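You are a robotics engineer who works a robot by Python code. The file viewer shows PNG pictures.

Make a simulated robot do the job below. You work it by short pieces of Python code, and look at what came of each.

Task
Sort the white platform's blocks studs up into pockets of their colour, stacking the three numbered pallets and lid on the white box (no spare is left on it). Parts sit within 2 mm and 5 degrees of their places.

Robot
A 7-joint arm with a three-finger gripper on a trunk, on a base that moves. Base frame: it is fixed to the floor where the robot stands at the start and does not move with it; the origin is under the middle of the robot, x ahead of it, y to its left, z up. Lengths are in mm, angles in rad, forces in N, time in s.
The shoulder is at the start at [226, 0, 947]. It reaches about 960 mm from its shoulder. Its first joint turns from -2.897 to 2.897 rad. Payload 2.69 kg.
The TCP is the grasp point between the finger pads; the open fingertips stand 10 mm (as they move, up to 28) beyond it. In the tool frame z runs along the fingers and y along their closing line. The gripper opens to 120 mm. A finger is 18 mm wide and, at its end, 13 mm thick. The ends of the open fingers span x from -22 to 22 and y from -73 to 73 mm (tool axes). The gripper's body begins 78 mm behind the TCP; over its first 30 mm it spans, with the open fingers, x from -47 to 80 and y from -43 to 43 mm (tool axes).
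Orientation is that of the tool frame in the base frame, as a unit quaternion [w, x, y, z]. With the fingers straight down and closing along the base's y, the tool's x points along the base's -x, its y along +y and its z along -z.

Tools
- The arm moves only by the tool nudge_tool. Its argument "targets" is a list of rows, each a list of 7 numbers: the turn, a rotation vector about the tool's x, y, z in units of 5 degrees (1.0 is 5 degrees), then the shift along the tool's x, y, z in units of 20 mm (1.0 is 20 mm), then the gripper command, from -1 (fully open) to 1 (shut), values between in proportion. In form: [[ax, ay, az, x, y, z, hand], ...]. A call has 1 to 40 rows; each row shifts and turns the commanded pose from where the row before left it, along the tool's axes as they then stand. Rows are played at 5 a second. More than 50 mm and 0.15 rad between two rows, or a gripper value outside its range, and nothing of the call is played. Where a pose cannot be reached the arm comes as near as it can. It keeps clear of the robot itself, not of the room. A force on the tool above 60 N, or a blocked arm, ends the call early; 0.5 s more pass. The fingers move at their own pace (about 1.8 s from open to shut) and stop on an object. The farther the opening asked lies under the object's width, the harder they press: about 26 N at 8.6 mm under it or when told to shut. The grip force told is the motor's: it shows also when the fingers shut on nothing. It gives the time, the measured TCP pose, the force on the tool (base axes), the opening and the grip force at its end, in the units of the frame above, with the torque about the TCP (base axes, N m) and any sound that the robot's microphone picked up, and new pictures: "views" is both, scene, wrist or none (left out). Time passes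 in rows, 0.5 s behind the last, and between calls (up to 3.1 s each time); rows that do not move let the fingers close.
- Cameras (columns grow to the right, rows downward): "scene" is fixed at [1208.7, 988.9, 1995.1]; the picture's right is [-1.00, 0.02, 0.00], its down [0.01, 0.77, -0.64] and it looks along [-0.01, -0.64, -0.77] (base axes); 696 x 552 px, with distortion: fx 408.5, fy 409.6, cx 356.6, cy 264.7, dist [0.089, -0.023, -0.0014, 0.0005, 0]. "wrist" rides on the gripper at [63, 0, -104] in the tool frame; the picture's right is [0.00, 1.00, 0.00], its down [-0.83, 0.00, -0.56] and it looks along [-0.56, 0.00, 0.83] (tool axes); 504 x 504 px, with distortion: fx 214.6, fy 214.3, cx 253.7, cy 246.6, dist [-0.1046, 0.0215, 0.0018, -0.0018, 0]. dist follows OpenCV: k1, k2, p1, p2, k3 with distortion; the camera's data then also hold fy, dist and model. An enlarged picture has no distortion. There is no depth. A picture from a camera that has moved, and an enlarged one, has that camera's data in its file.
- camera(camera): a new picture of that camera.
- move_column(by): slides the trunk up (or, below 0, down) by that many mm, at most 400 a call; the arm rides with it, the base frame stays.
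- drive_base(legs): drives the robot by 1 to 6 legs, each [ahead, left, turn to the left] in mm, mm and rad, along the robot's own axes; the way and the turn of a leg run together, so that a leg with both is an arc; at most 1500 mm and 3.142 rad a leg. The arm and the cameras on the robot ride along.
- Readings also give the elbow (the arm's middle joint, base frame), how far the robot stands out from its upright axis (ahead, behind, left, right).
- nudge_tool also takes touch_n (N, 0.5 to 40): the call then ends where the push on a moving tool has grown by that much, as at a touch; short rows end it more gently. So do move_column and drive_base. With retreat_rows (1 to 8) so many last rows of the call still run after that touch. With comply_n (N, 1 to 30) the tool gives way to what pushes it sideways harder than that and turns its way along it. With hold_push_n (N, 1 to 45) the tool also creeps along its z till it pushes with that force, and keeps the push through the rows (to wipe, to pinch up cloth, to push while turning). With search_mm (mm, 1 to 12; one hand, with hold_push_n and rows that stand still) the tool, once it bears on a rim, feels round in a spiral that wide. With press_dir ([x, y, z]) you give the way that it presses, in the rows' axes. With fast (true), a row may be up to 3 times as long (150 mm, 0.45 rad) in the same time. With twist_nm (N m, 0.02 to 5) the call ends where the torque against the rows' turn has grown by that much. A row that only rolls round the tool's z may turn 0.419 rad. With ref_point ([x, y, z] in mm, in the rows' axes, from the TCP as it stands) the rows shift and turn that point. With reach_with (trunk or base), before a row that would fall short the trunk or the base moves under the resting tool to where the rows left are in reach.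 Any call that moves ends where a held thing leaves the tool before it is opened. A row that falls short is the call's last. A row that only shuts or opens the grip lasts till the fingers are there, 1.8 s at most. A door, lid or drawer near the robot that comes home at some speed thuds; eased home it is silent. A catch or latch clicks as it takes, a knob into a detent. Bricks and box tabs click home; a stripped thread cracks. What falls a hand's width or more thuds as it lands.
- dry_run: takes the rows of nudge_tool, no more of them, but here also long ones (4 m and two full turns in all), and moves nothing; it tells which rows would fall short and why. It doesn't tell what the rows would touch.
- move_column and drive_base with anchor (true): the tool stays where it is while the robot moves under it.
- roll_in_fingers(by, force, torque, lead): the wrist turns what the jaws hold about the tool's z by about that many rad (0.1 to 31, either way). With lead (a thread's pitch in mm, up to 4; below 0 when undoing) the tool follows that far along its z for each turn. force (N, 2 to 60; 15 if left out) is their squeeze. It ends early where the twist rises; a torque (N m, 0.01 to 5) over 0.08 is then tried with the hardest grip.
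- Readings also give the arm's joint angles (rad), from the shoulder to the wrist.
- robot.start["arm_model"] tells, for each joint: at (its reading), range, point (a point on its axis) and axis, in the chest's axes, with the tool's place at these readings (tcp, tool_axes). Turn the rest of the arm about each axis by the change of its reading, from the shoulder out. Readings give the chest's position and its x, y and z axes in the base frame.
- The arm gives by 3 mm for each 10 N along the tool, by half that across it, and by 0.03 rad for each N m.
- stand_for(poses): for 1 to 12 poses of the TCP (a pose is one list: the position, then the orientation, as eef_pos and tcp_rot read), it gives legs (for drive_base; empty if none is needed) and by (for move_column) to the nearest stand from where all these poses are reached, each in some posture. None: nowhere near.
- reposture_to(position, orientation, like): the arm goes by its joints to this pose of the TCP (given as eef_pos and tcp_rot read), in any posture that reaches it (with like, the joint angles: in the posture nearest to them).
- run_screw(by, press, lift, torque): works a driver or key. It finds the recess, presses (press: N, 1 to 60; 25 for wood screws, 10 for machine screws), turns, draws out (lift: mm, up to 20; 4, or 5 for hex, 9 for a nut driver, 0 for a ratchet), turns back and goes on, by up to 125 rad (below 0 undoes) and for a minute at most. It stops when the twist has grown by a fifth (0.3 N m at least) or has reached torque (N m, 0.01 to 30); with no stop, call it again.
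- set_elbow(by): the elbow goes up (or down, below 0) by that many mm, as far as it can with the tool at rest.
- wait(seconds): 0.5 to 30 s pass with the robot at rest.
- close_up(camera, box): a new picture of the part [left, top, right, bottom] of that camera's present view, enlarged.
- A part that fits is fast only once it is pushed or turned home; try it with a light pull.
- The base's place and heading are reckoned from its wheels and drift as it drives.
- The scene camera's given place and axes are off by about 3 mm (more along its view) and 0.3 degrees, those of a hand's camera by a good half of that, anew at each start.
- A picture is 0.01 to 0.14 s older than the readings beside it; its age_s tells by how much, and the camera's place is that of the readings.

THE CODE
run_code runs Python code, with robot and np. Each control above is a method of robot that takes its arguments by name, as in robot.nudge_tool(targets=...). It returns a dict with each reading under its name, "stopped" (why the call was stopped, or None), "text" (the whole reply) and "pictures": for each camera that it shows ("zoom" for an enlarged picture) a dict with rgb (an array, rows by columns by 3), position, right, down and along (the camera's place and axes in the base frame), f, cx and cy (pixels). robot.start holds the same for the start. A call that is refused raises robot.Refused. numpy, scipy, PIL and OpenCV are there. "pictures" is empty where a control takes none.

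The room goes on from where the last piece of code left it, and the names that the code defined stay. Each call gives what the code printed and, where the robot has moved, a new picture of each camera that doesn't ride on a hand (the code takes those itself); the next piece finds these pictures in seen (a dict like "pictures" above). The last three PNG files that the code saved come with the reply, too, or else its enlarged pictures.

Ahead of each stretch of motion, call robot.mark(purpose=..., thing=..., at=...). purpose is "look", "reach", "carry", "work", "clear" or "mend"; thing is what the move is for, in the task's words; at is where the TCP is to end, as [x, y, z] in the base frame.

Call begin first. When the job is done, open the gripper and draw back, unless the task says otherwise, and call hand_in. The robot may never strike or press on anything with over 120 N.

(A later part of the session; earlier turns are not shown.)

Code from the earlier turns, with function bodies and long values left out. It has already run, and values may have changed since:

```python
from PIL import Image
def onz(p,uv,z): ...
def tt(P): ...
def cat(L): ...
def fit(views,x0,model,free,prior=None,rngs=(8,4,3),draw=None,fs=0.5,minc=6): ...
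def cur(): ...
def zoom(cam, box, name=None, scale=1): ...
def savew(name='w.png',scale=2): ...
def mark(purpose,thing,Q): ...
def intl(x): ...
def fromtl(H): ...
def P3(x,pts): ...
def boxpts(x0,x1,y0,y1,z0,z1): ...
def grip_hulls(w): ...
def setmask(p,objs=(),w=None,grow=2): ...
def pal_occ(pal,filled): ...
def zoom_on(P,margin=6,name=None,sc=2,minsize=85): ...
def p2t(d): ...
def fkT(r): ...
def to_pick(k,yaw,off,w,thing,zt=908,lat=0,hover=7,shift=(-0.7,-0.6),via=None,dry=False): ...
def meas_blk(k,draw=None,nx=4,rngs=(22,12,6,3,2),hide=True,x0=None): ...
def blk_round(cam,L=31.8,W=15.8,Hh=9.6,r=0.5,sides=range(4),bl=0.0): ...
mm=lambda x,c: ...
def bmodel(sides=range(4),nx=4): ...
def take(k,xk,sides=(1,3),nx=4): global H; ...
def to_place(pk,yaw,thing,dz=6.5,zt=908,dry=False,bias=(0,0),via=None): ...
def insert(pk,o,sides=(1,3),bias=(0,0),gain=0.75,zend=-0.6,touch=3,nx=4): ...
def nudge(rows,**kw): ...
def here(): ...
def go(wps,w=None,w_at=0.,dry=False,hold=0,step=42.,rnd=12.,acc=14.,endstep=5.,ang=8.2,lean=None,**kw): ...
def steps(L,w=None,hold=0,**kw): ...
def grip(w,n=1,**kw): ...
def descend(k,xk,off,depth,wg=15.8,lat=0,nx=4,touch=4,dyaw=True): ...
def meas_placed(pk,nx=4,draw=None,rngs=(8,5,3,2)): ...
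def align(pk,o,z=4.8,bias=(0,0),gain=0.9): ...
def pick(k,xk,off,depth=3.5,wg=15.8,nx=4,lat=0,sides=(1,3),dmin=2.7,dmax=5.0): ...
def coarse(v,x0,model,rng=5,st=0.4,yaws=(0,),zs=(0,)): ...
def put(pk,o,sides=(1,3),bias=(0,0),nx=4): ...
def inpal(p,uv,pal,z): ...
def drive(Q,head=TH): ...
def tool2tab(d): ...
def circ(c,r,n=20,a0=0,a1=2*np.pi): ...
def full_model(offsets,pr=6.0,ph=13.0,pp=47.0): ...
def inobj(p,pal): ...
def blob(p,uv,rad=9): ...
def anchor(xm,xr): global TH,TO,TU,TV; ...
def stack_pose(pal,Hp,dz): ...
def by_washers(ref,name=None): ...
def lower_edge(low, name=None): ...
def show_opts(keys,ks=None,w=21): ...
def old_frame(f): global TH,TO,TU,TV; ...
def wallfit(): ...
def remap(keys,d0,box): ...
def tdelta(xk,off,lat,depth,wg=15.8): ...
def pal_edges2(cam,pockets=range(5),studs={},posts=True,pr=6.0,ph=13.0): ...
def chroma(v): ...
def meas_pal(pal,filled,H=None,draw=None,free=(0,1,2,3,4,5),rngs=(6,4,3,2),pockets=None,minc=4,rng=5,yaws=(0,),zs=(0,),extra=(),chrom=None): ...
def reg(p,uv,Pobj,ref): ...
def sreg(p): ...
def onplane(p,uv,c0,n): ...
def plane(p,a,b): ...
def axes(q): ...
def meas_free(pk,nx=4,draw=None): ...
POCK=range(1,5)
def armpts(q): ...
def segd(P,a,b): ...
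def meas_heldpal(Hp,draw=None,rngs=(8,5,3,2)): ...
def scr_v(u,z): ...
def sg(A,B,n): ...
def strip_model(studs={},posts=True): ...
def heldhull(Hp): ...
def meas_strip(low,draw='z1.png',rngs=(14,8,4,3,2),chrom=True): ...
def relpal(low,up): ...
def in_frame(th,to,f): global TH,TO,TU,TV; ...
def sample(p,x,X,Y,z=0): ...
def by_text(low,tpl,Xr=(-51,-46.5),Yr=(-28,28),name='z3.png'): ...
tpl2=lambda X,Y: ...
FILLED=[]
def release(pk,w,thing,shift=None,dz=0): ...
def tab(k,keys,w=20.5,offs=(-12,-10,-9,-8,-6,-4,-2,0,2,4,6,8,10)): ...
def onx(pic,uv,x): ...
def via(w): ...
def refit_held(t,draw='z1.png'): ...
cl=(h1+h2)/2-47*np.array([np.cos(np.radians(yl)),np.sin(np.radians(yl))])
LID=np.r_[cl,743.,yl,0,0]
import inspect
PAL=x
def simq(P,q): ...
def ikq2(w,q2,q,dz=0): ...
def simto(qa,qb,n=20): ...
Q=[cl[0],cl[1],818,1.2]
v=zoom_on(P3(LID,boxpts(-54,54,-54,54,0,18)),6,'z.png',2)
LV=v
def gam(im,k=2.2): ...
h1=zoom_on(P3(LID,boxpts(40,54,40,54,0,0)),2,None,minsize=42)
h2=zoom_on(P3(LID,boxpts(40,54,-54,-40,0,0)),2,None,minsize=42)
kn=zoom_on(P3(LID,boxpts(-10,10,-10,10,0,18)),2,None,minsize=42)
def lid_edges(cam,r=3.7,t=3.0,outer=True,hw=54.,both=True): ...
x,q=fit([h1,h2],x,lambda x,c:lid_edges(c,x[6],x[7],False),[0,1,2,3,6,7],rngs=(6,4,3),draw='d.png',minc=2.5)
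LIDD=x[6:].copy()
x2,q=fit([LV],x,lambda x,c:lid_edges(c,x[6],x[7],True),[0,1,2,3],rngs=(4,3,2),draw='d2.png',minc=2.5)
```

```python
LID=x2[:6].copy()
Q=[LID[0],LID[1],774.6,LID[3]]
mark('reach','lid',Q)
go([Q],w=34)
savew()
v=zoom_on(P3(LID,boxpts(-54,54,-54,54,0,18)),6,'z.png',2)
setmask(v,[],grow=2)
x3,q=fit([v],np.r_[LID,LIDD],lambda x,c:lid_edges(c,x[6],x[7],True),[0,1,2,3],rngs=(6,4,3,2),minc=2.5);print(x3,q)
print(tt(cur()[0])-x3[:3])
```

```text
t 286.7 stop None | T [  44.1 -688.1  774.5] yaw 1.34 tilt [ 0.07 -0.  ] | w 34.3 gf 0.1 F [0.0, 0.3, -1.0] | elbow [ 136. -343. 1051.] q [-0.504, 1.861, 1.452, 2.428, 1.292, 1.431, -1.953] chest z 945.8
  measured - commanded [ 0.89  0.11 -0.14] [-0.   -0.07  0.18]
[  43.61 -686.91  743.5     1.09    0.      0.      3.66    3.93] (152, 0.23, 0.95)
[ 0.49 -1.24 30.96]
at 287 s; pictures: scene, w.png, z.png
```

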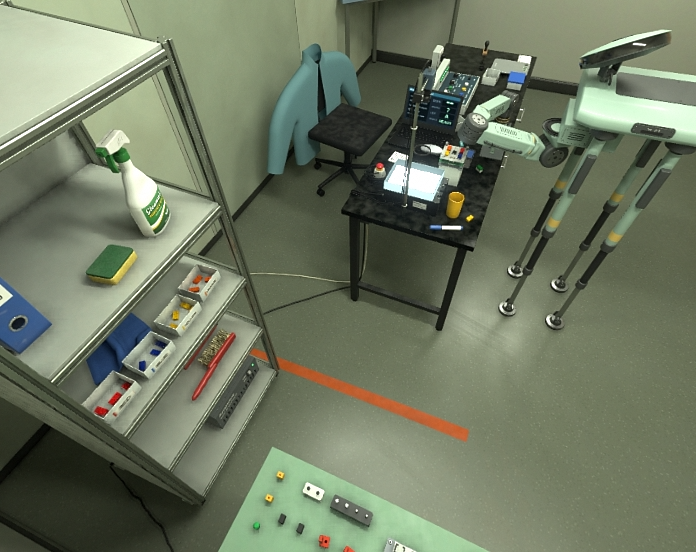

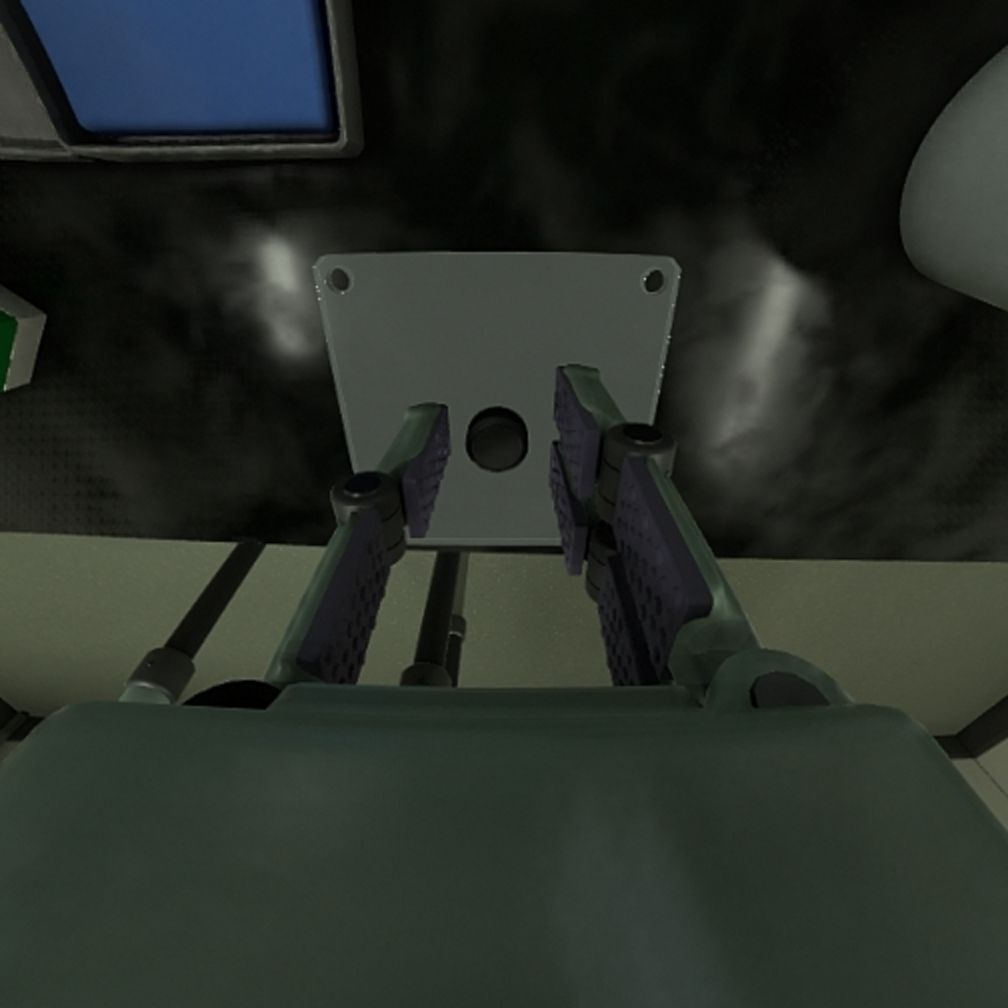

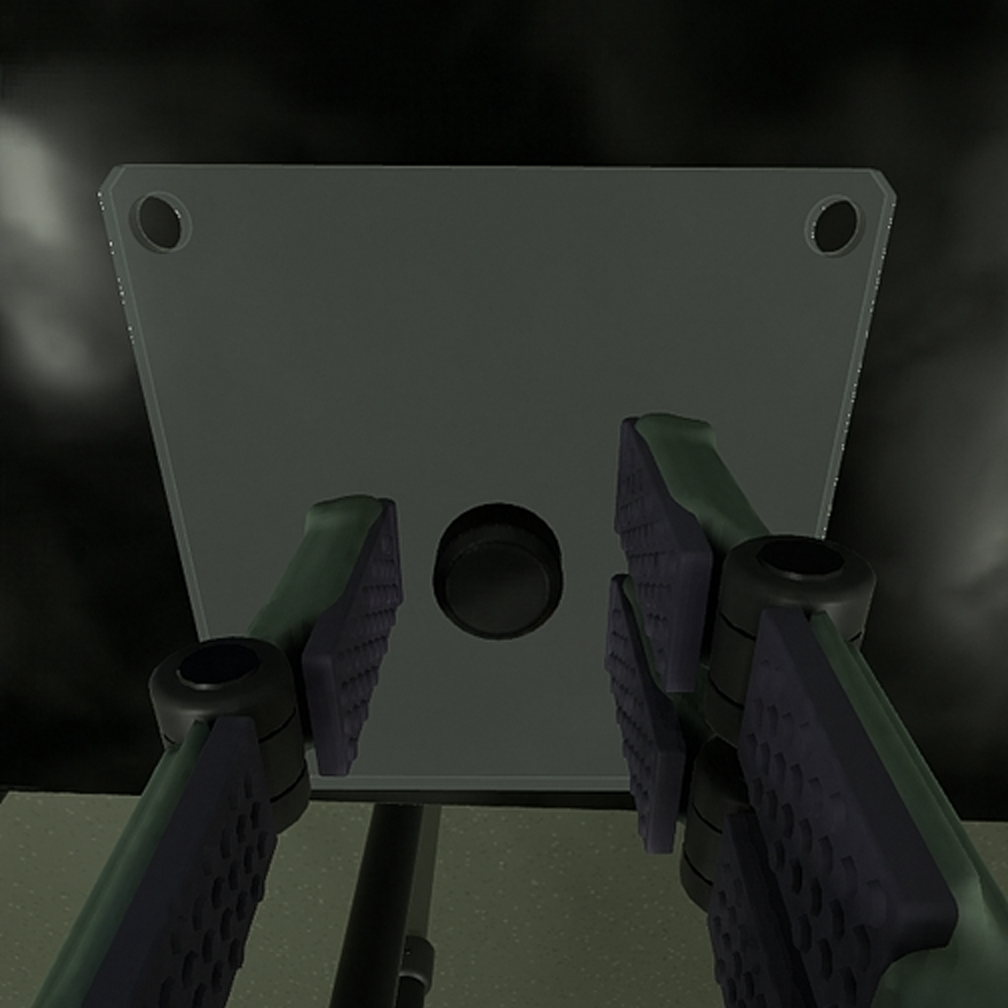

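```python
steps([[-0.4,0.9,-0.4,0,10]],hold=3)
savew()
v=zoom_on(P3(LID,boxpts(-54,54,-54,54,0,18)),6,'z.png',2)
setmask(v,[],grow=2)
x4,q=fit([v],x3,lambda x,c:lid_edges(c,x[6],x[7],True),[0,1,2,3],rngs=(8,6,4,3,2),minc=2.5);print(x4,q)
print(tt(cur()[0])-x4[:3])
```

```text
t 287.6 stop None | T [  44.2 -688.   775. ] yaw 1.34 tilt [0.07 0.06] | w 19.0 gf 19.9 F [-0.2, 0.3, -0.3] | elbow [ 136. -337. 1052.] q [-0.508, 1.861, 1.45, 2.429, 1.292, 1.431, -1.951] chest z 945.8
  measured - commanded [ 1.14 -0.71  0.82] [ 0.06 -0.05  0.12]
[  43.15 -688.2   744.04    0.82    0.      0.      3.66    3.93] (144, 0.21, 0.95)
[ 1.06  0.16 30.93]
at 288 s; pictures: scene, w.png, z.png
```

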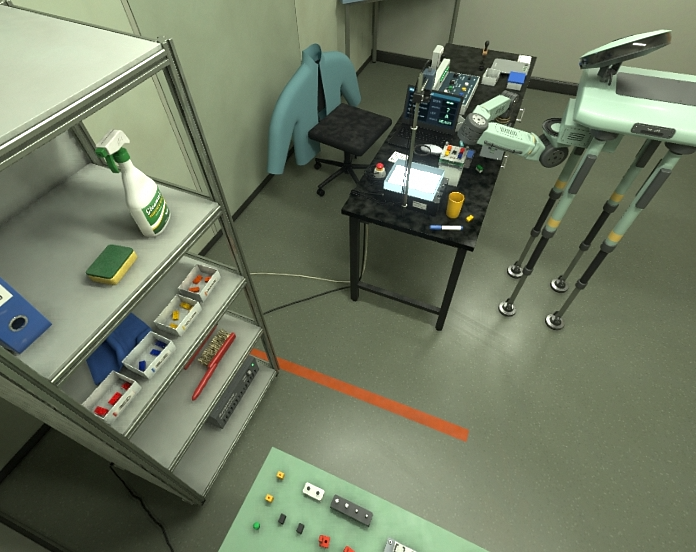

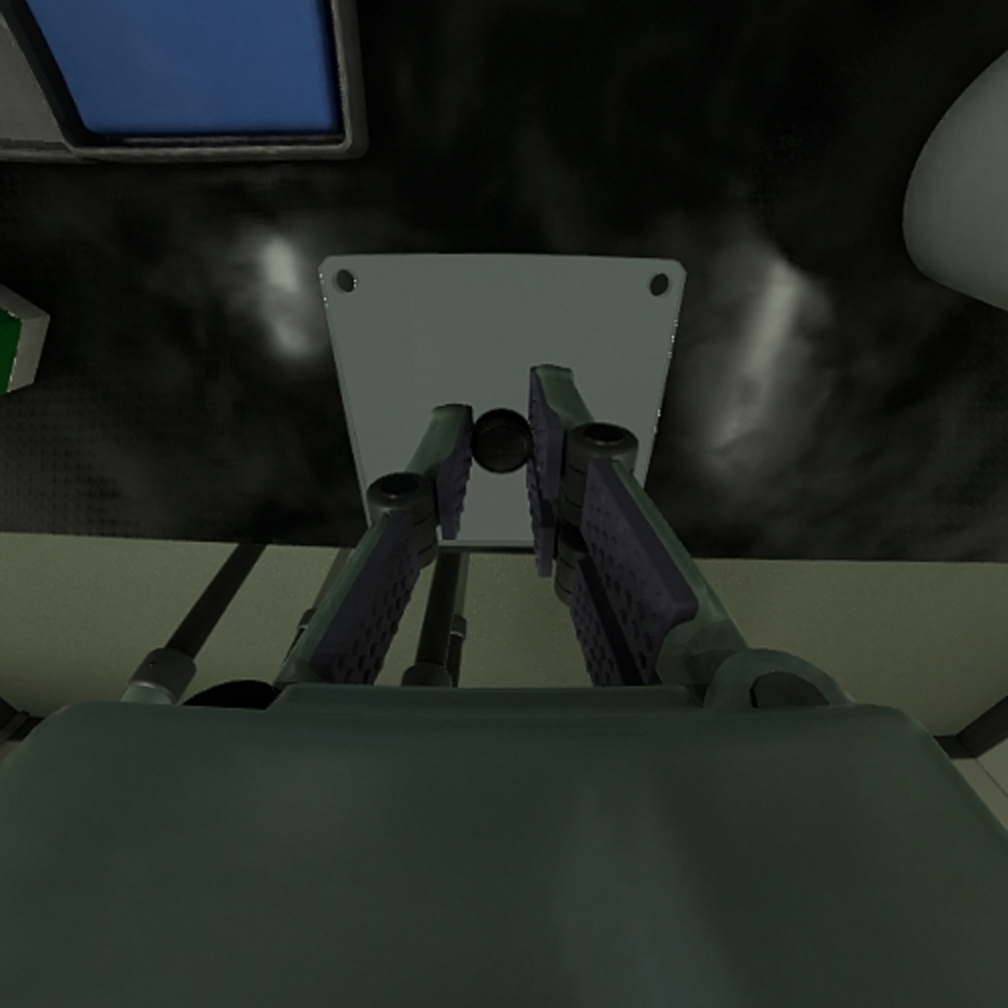

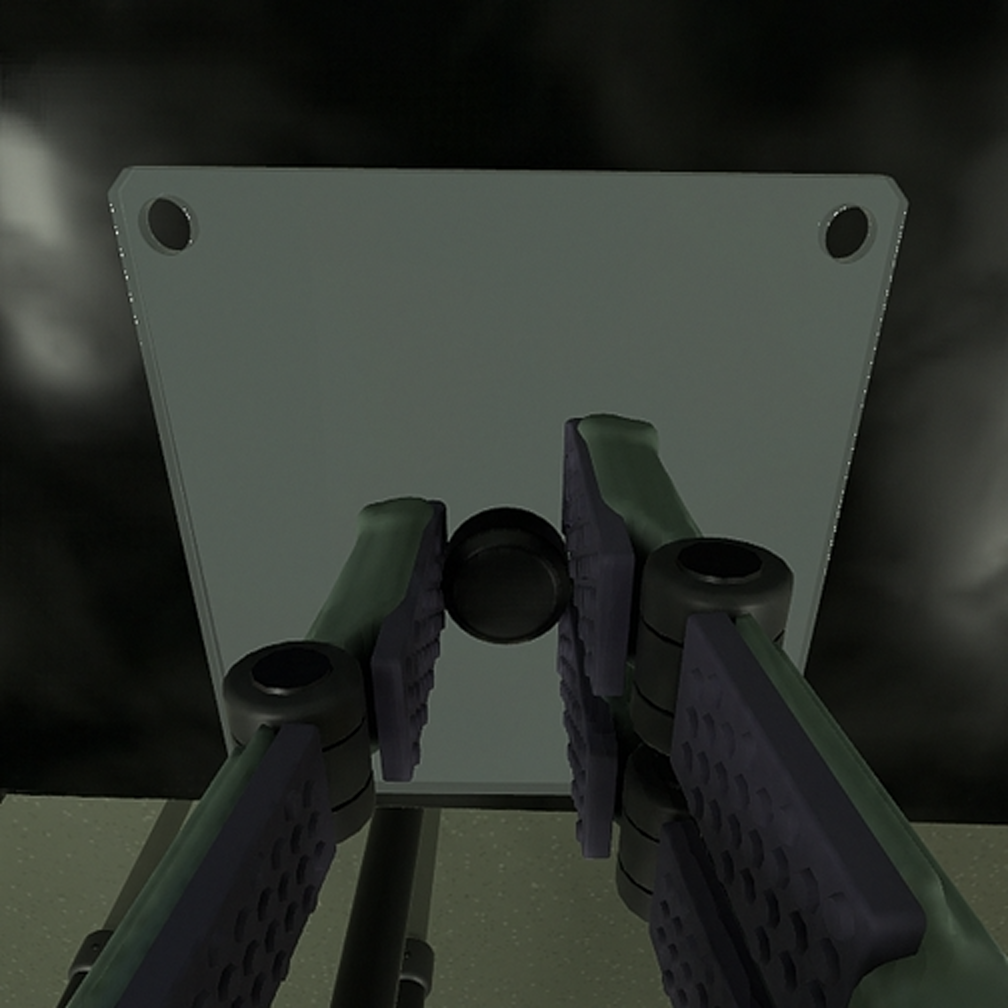

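```python
x5,q=fit([v],x4,lambda x,c:lid_edges(c,x[6],x[7],True),[0,1,2,3,4,5],prior={4:1,5:1},rngs=(4,3,2),minc=2.5);print(x5,q)
HL=intl(x4[:6]);print(HL[0])
Qs=stack_pose(PAL,HL,17.0);print('seated TCP',Qs)
Q=Qs+[0,0,17,0]
mark('carry','lid',Qs)
h=here()
go([[h[0],h[1],850,h[3]],[85,-610,965,h[3]],[Q[0],Q[1],975,Q[3]],Q],rnd=18.,acc=11.)
savew()
v=zoom_on(P3(fromtl(HL),boxpts(-54,54,-54,54,-20,0)),6,'z.png',2)
```

```text
[  43.16 -687.95  744.17    0.87   -0.6     0.49    3.66    3.93] (147, 0.17, 0.99)
[-1.09  0.17 30.93]
seated TCP [ 195.81 -410.1   926.61    0.74]
t 291.0 stop None | T [ 197.5 -411.1  941.9] yaw 0.78 tilt [-0.23 -0.16] | w 19.0 gf 20.2 F [1.6, 0.4, -1.1] | elbow [ -45. -162. 1074.] q [-1.267, 1.894, 1.124, 1.998, 1.077, 1.813, -0.892] chest z 946.0
  measured - commanded [ 1.69 -0.97 -1.72] [-0.16  0.23  0.04]
at 291 s; pictures: scene, w.png, z.png
```

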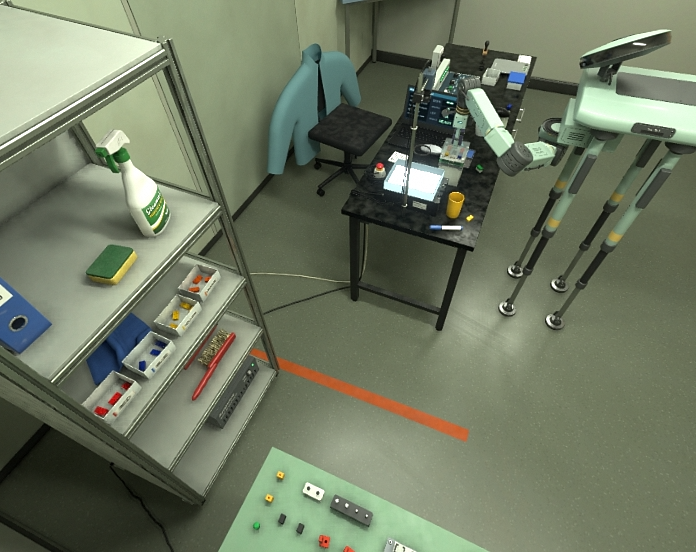

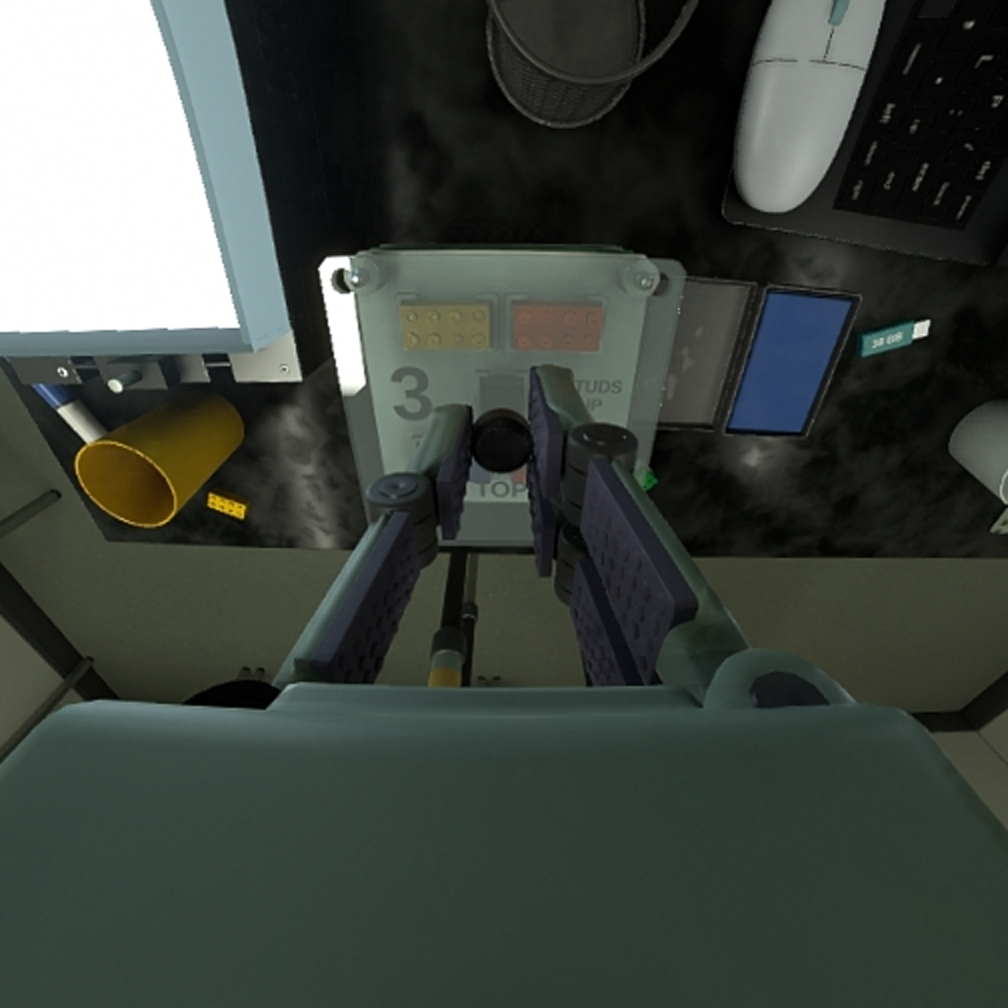

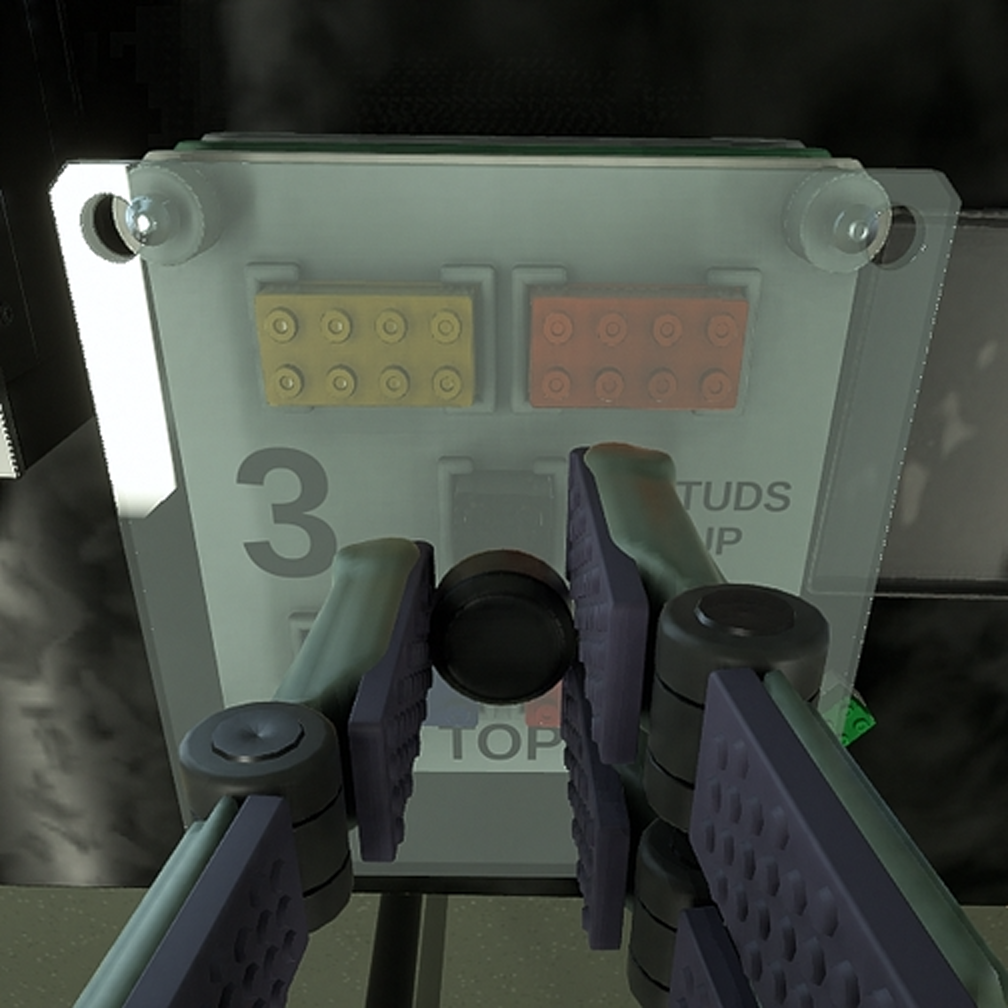

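```python
def lid_meas(H,draw=None,free=(0,1,2,3,4,5),v=None,minc=2.5,rngs=(6,4,3,2)):
    x0=np.r_[fromtl(H),LIDD]
    if v is None: v=zoom_on(P3(x0[:6],boxpts(-54,54,-54,54,-20,0)),6)
    setmask(v,[],grow=2)
    x,q=fit([v],x0,lambda x,c:lid_edges(c,x[6],x[7],True),list(free),prior={4:1,5:1},rngs=rngs,minc=minc,draw=draw)
    return x[:6],q,v
xl,q,v=lid_meas(HL,'d.png');print('lid',xl,q,'expected',fromtl(HL))
mdl=lambda x,c:pal_edges2(c,POCK,{'fl':(0,0),'fr':(0,0)} if False else {},True)
x=np.r_[PAL[:4],0,0];setmask(v,pal_occ(x,FILLED));x=coarse(v,x,mdl,4)
setmask(v,pal_occ(x,FILLED))
xp,q=fit([v],x,mdl,range(6),prior={0:5,1:5,2:5,4:0.25,5:0.25},rngs=(5,4,3,2),draw='d2.png',minc=2.5);print('pal',xp,q)
print('lid rel. pallet',relpal(xp,xl))
z=zoom('scene',[436,130,480,174],'z3.png',1.5)
```

```text
lid [ 196.42 -410.88  911.25    0.43   -1.56    0.95] (146, 0.23, 0.94) expected [ 196.33 -411.38  910.96    0.26   -0.22    0.3 ]
pal [ 195.35 -410.98  878.17    0.24    0.06   -0.01] (90, 0.07, 1.0)
lid rel. pallet [ 1.07  0.13 33.08  0.18  0.28  1.86]
at 291 s; pictures: d.png, d2.png, z3.png
```

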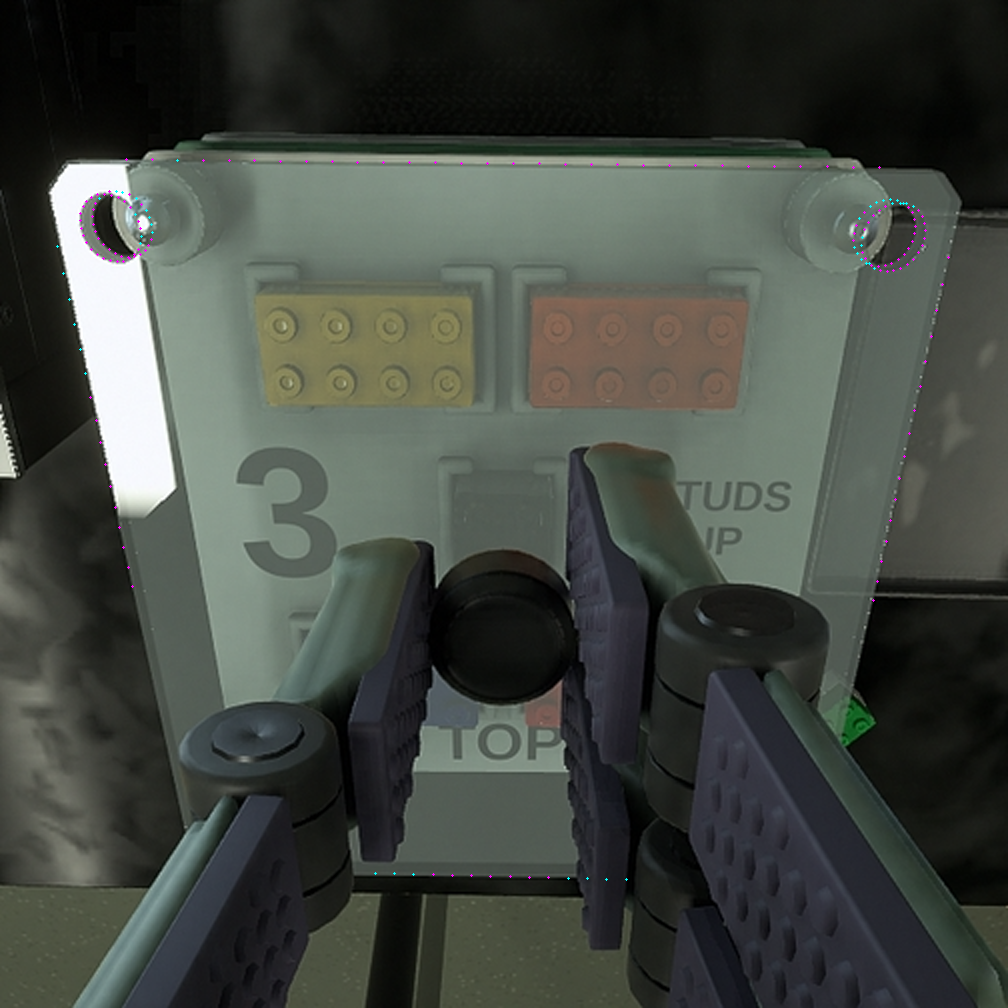

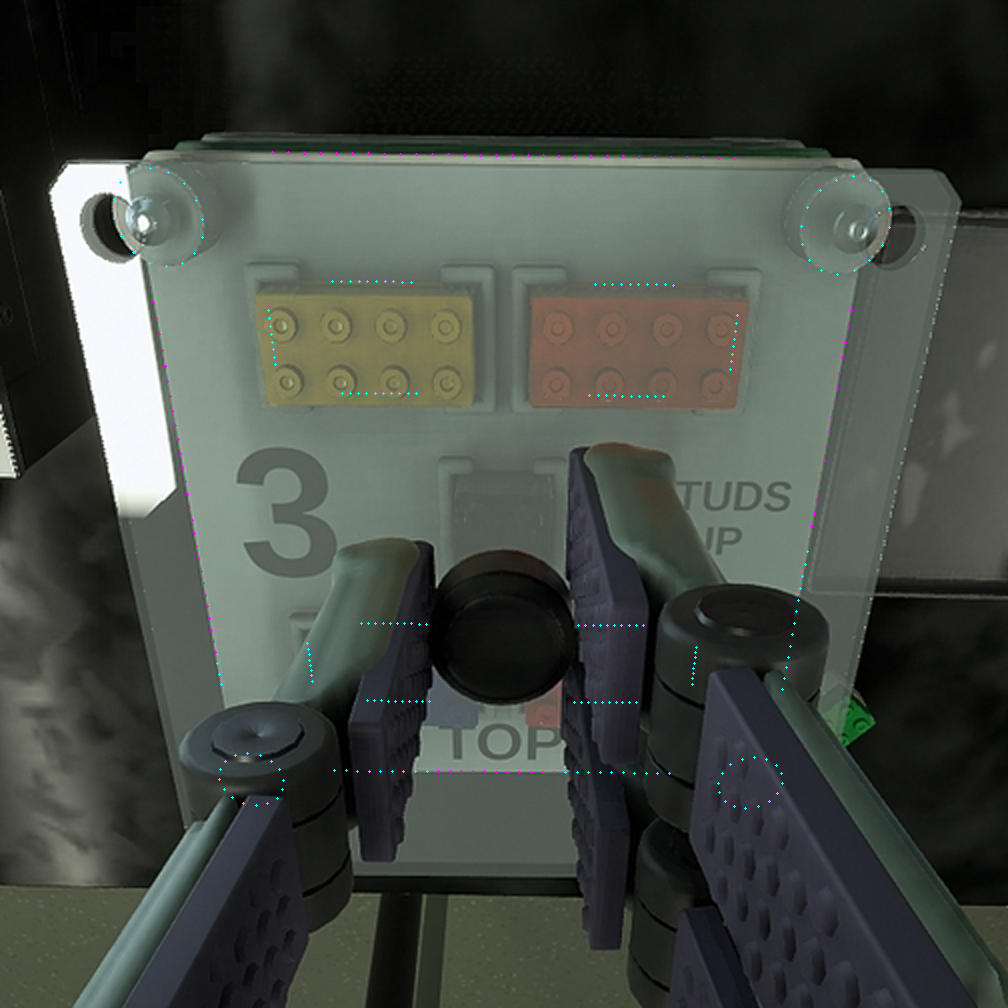

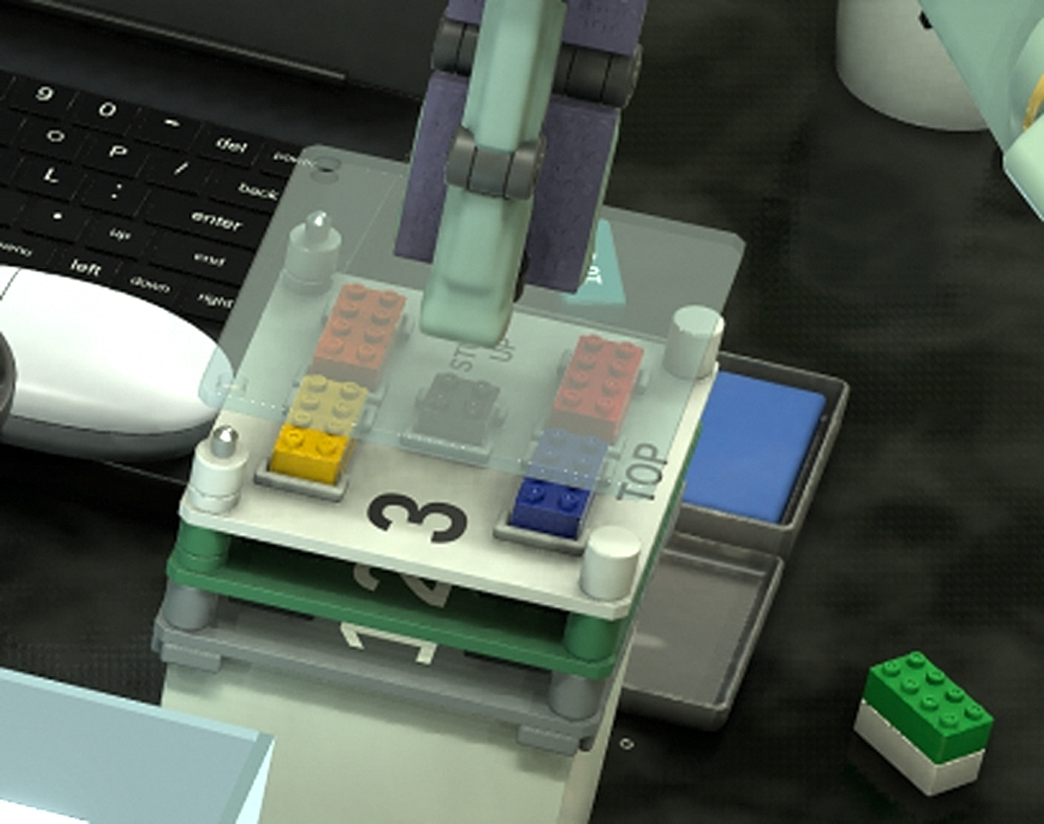

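```python
PAL=xp;HL=intl(xl)
steps([[-0.8,-0.1,-3.5,-0.15],[0,0,-4,0],[0,0,-3.5,0],[0,0,-3,0],[0,0,-2,0],[0,0,-1.5,0],[0,0,-1.2,0]],touch_n=6)
savew()
def both(draw1='d.png',draw2=None):
    xl,q,v=lid_meas(HL,draw1);print('lid',xl,q,'expected',fromtl(HL))
    return xl,v
xl,v=both()
z=zoom('scene',[436,136,480,180],'z3.png',1.5)
```

```text
t 292.6 stop None | T [ 196.2 -411.4  925.2] yaw 0.74 tilt [-0.03  0.09] | w 19.0 gf 19.5 F [-0.5, 0.4, 6.0] | elbow [ -48. -161. 1068.] q [-1.272, 1.874, 1.148, 2.032, 1.101, 1.789, -0.901] chest z 946.1
  measured - commanded [ 0.67 -0.96  0.79] [ 0.13 -0.04  0.14]
lid [ 195.18 -411.58  894.69    0.14    0.46   -0.21] (128, 0.16, 0.94) expected [ 195.16 -411.1   894.54    0.39   -1.31    0.75]
at 293 s; pictures: scene, w.png, d.png, z3.png
```

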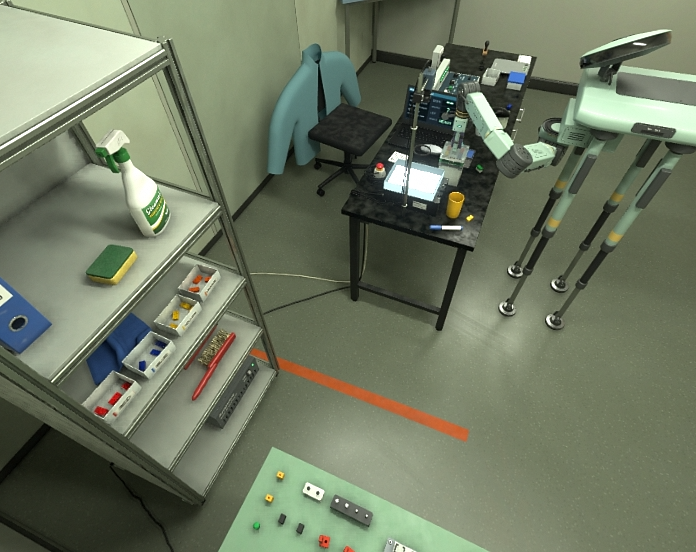

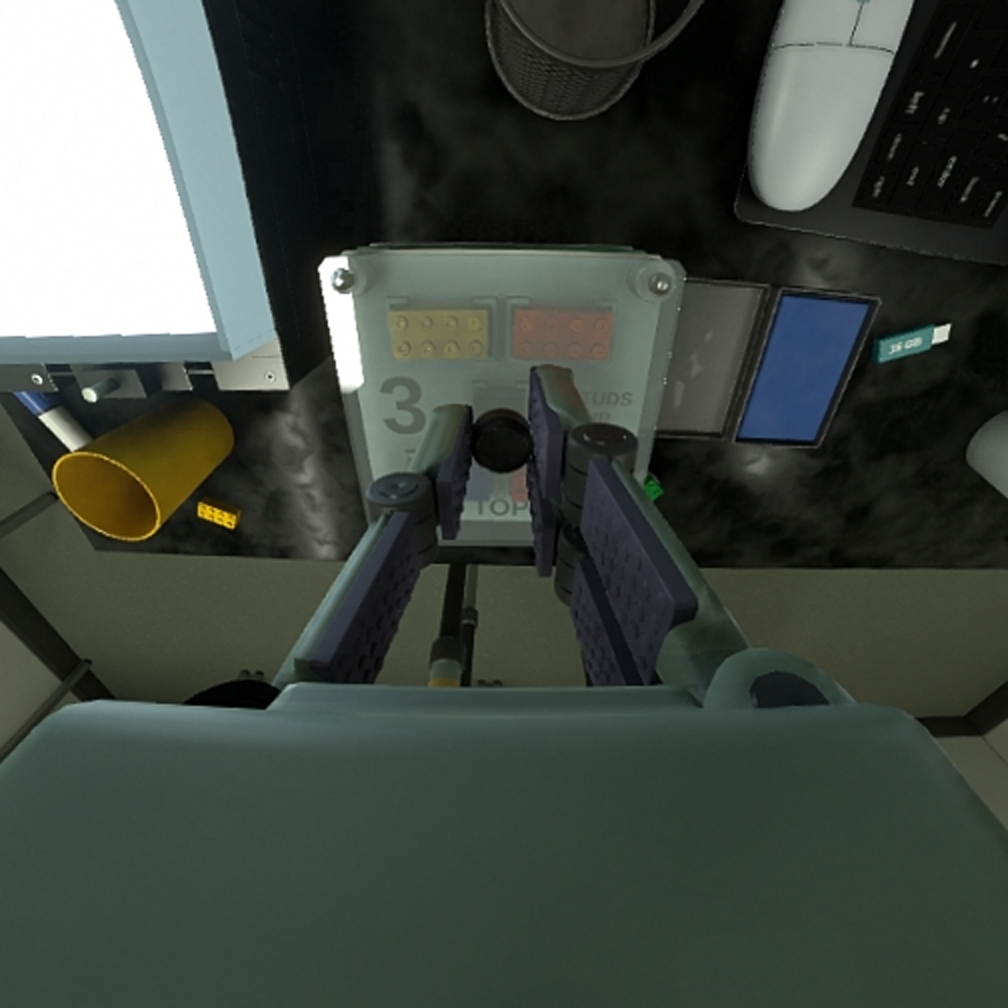

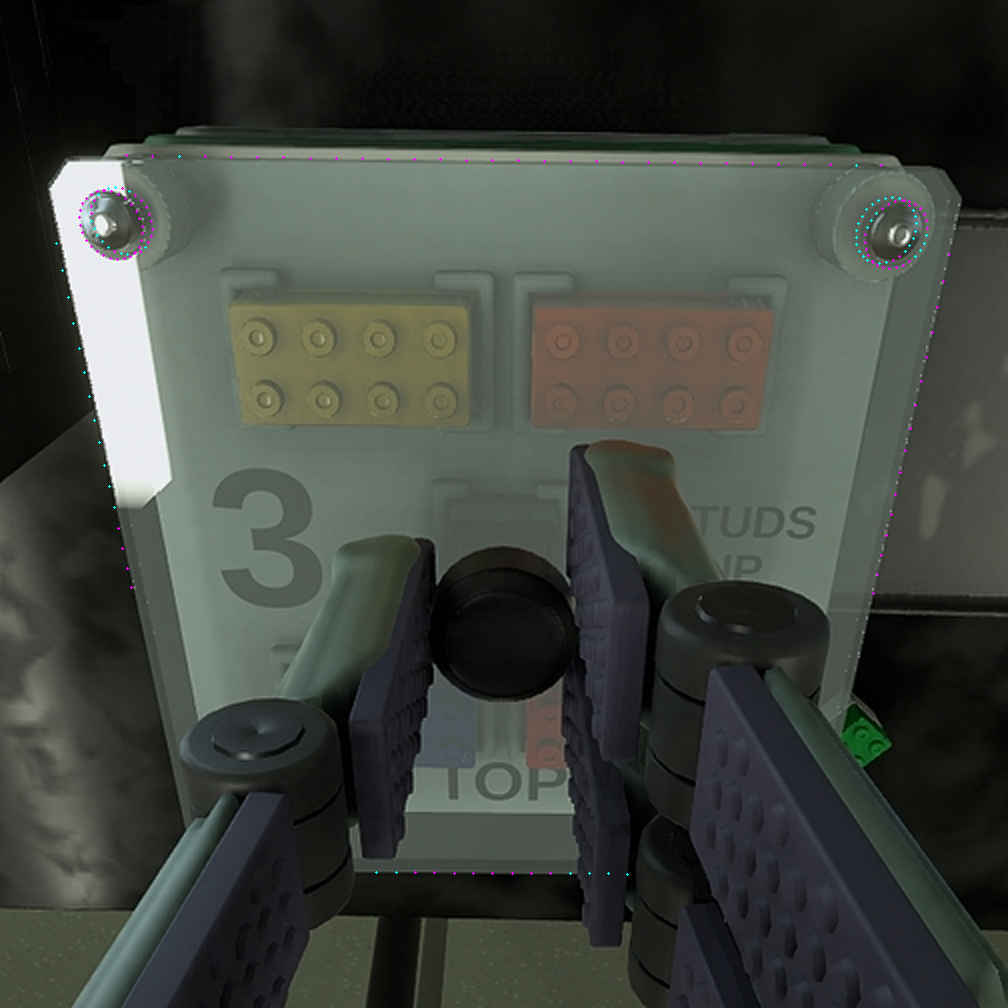

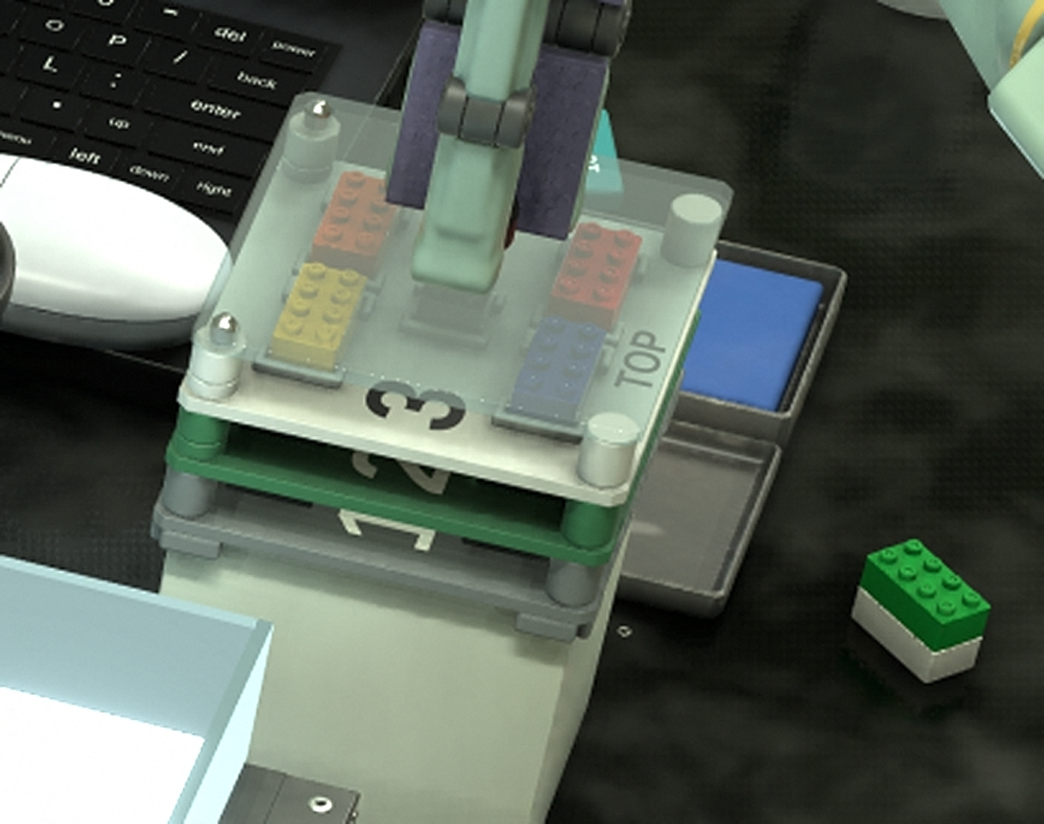

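```python
mdl=lambda x,c:pal_edges2(c,POCK,{},True)
def palfit(v,x,draw=None):
    x=np.r_[x[:4],0,0];setmask(v,pal_occ(x,FILLED));x=coarse(v,x,mdl,3)
    setmask(v,pal_occ(x,FILLED))
    return fit([v],x,mdl,range(6),prior={0:5,1:5,2:5,4:0.25,5:0.25},rngs=(5,4,3,2),draw=draw,minc=2.5)
xp,q=palfit(v,PAL);rel=relpal(xp,xl);print(xp,q,'rel',rel)
assert abs(rel[0])<1.2 and abs(rel[1])<1.2 and abs(rel[2]-17)<1.2
h=here();Qe=[h[0]-45,h[1]-30,h[2]+95,h[3]]
mark('clear','lid',Qe)
steps([[0,0,1.0,0,40],[0,0,0.5,0,40],[0,0,0.5,0,40]])
h=here()
go([[h[0],h[1],h[2]+55,h[3]],Qe],w=70,w_at=0.7,rnd=10.)
savew()
v=zoom_on(P3(xl,boxpts(-54,54,-54,54,-55,18)),6,'z.png',2)
z=zoom('scene',[436,136,480,180],'z3.png',1.5)
```

```text
[ 195.31 -411.03  877.53    0.13   -0.01    0.01] (73, 0.06, 1.0) rel [-0.13 -0.56 17.15  0.01 -0.02 -0.53]
t 294.2 stop None | T [ 195.7 -410.3  926.1] yaw 0.75 tilt [-0.11 -0.04] | w 40.4 gf 0.0 F [0.3, -0.6, 0.1] | elbow [ -49. -161. 1068.] q [-1.276, 1.873, 1.147, 2.033, 1.1, 1.789, -0.899] chest z 946.0
  measured - commanded [ 0.03  0.48 -0.53] [-0.03  0.05  0.1 ]
t 295.9 stop None | T [ 152.  -438.7 1018. ] yaw 0.28 tilt [ 0.04 -0.11] | w 70.0 gf 0.0 F [0.0, 0.9, 1.1] | elbow [ -62. -179. 1119.] q [-1.286, 2.012, 0.944, 1.977, 0.883, 1.894, -0.969] chest z 946.0
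  measured - commanded [ 1.24  2.04 -1.62] [-0.11 -0.04 -0.36]
at 296 s; pictures: scene, w.png, z.png, z3.png
```

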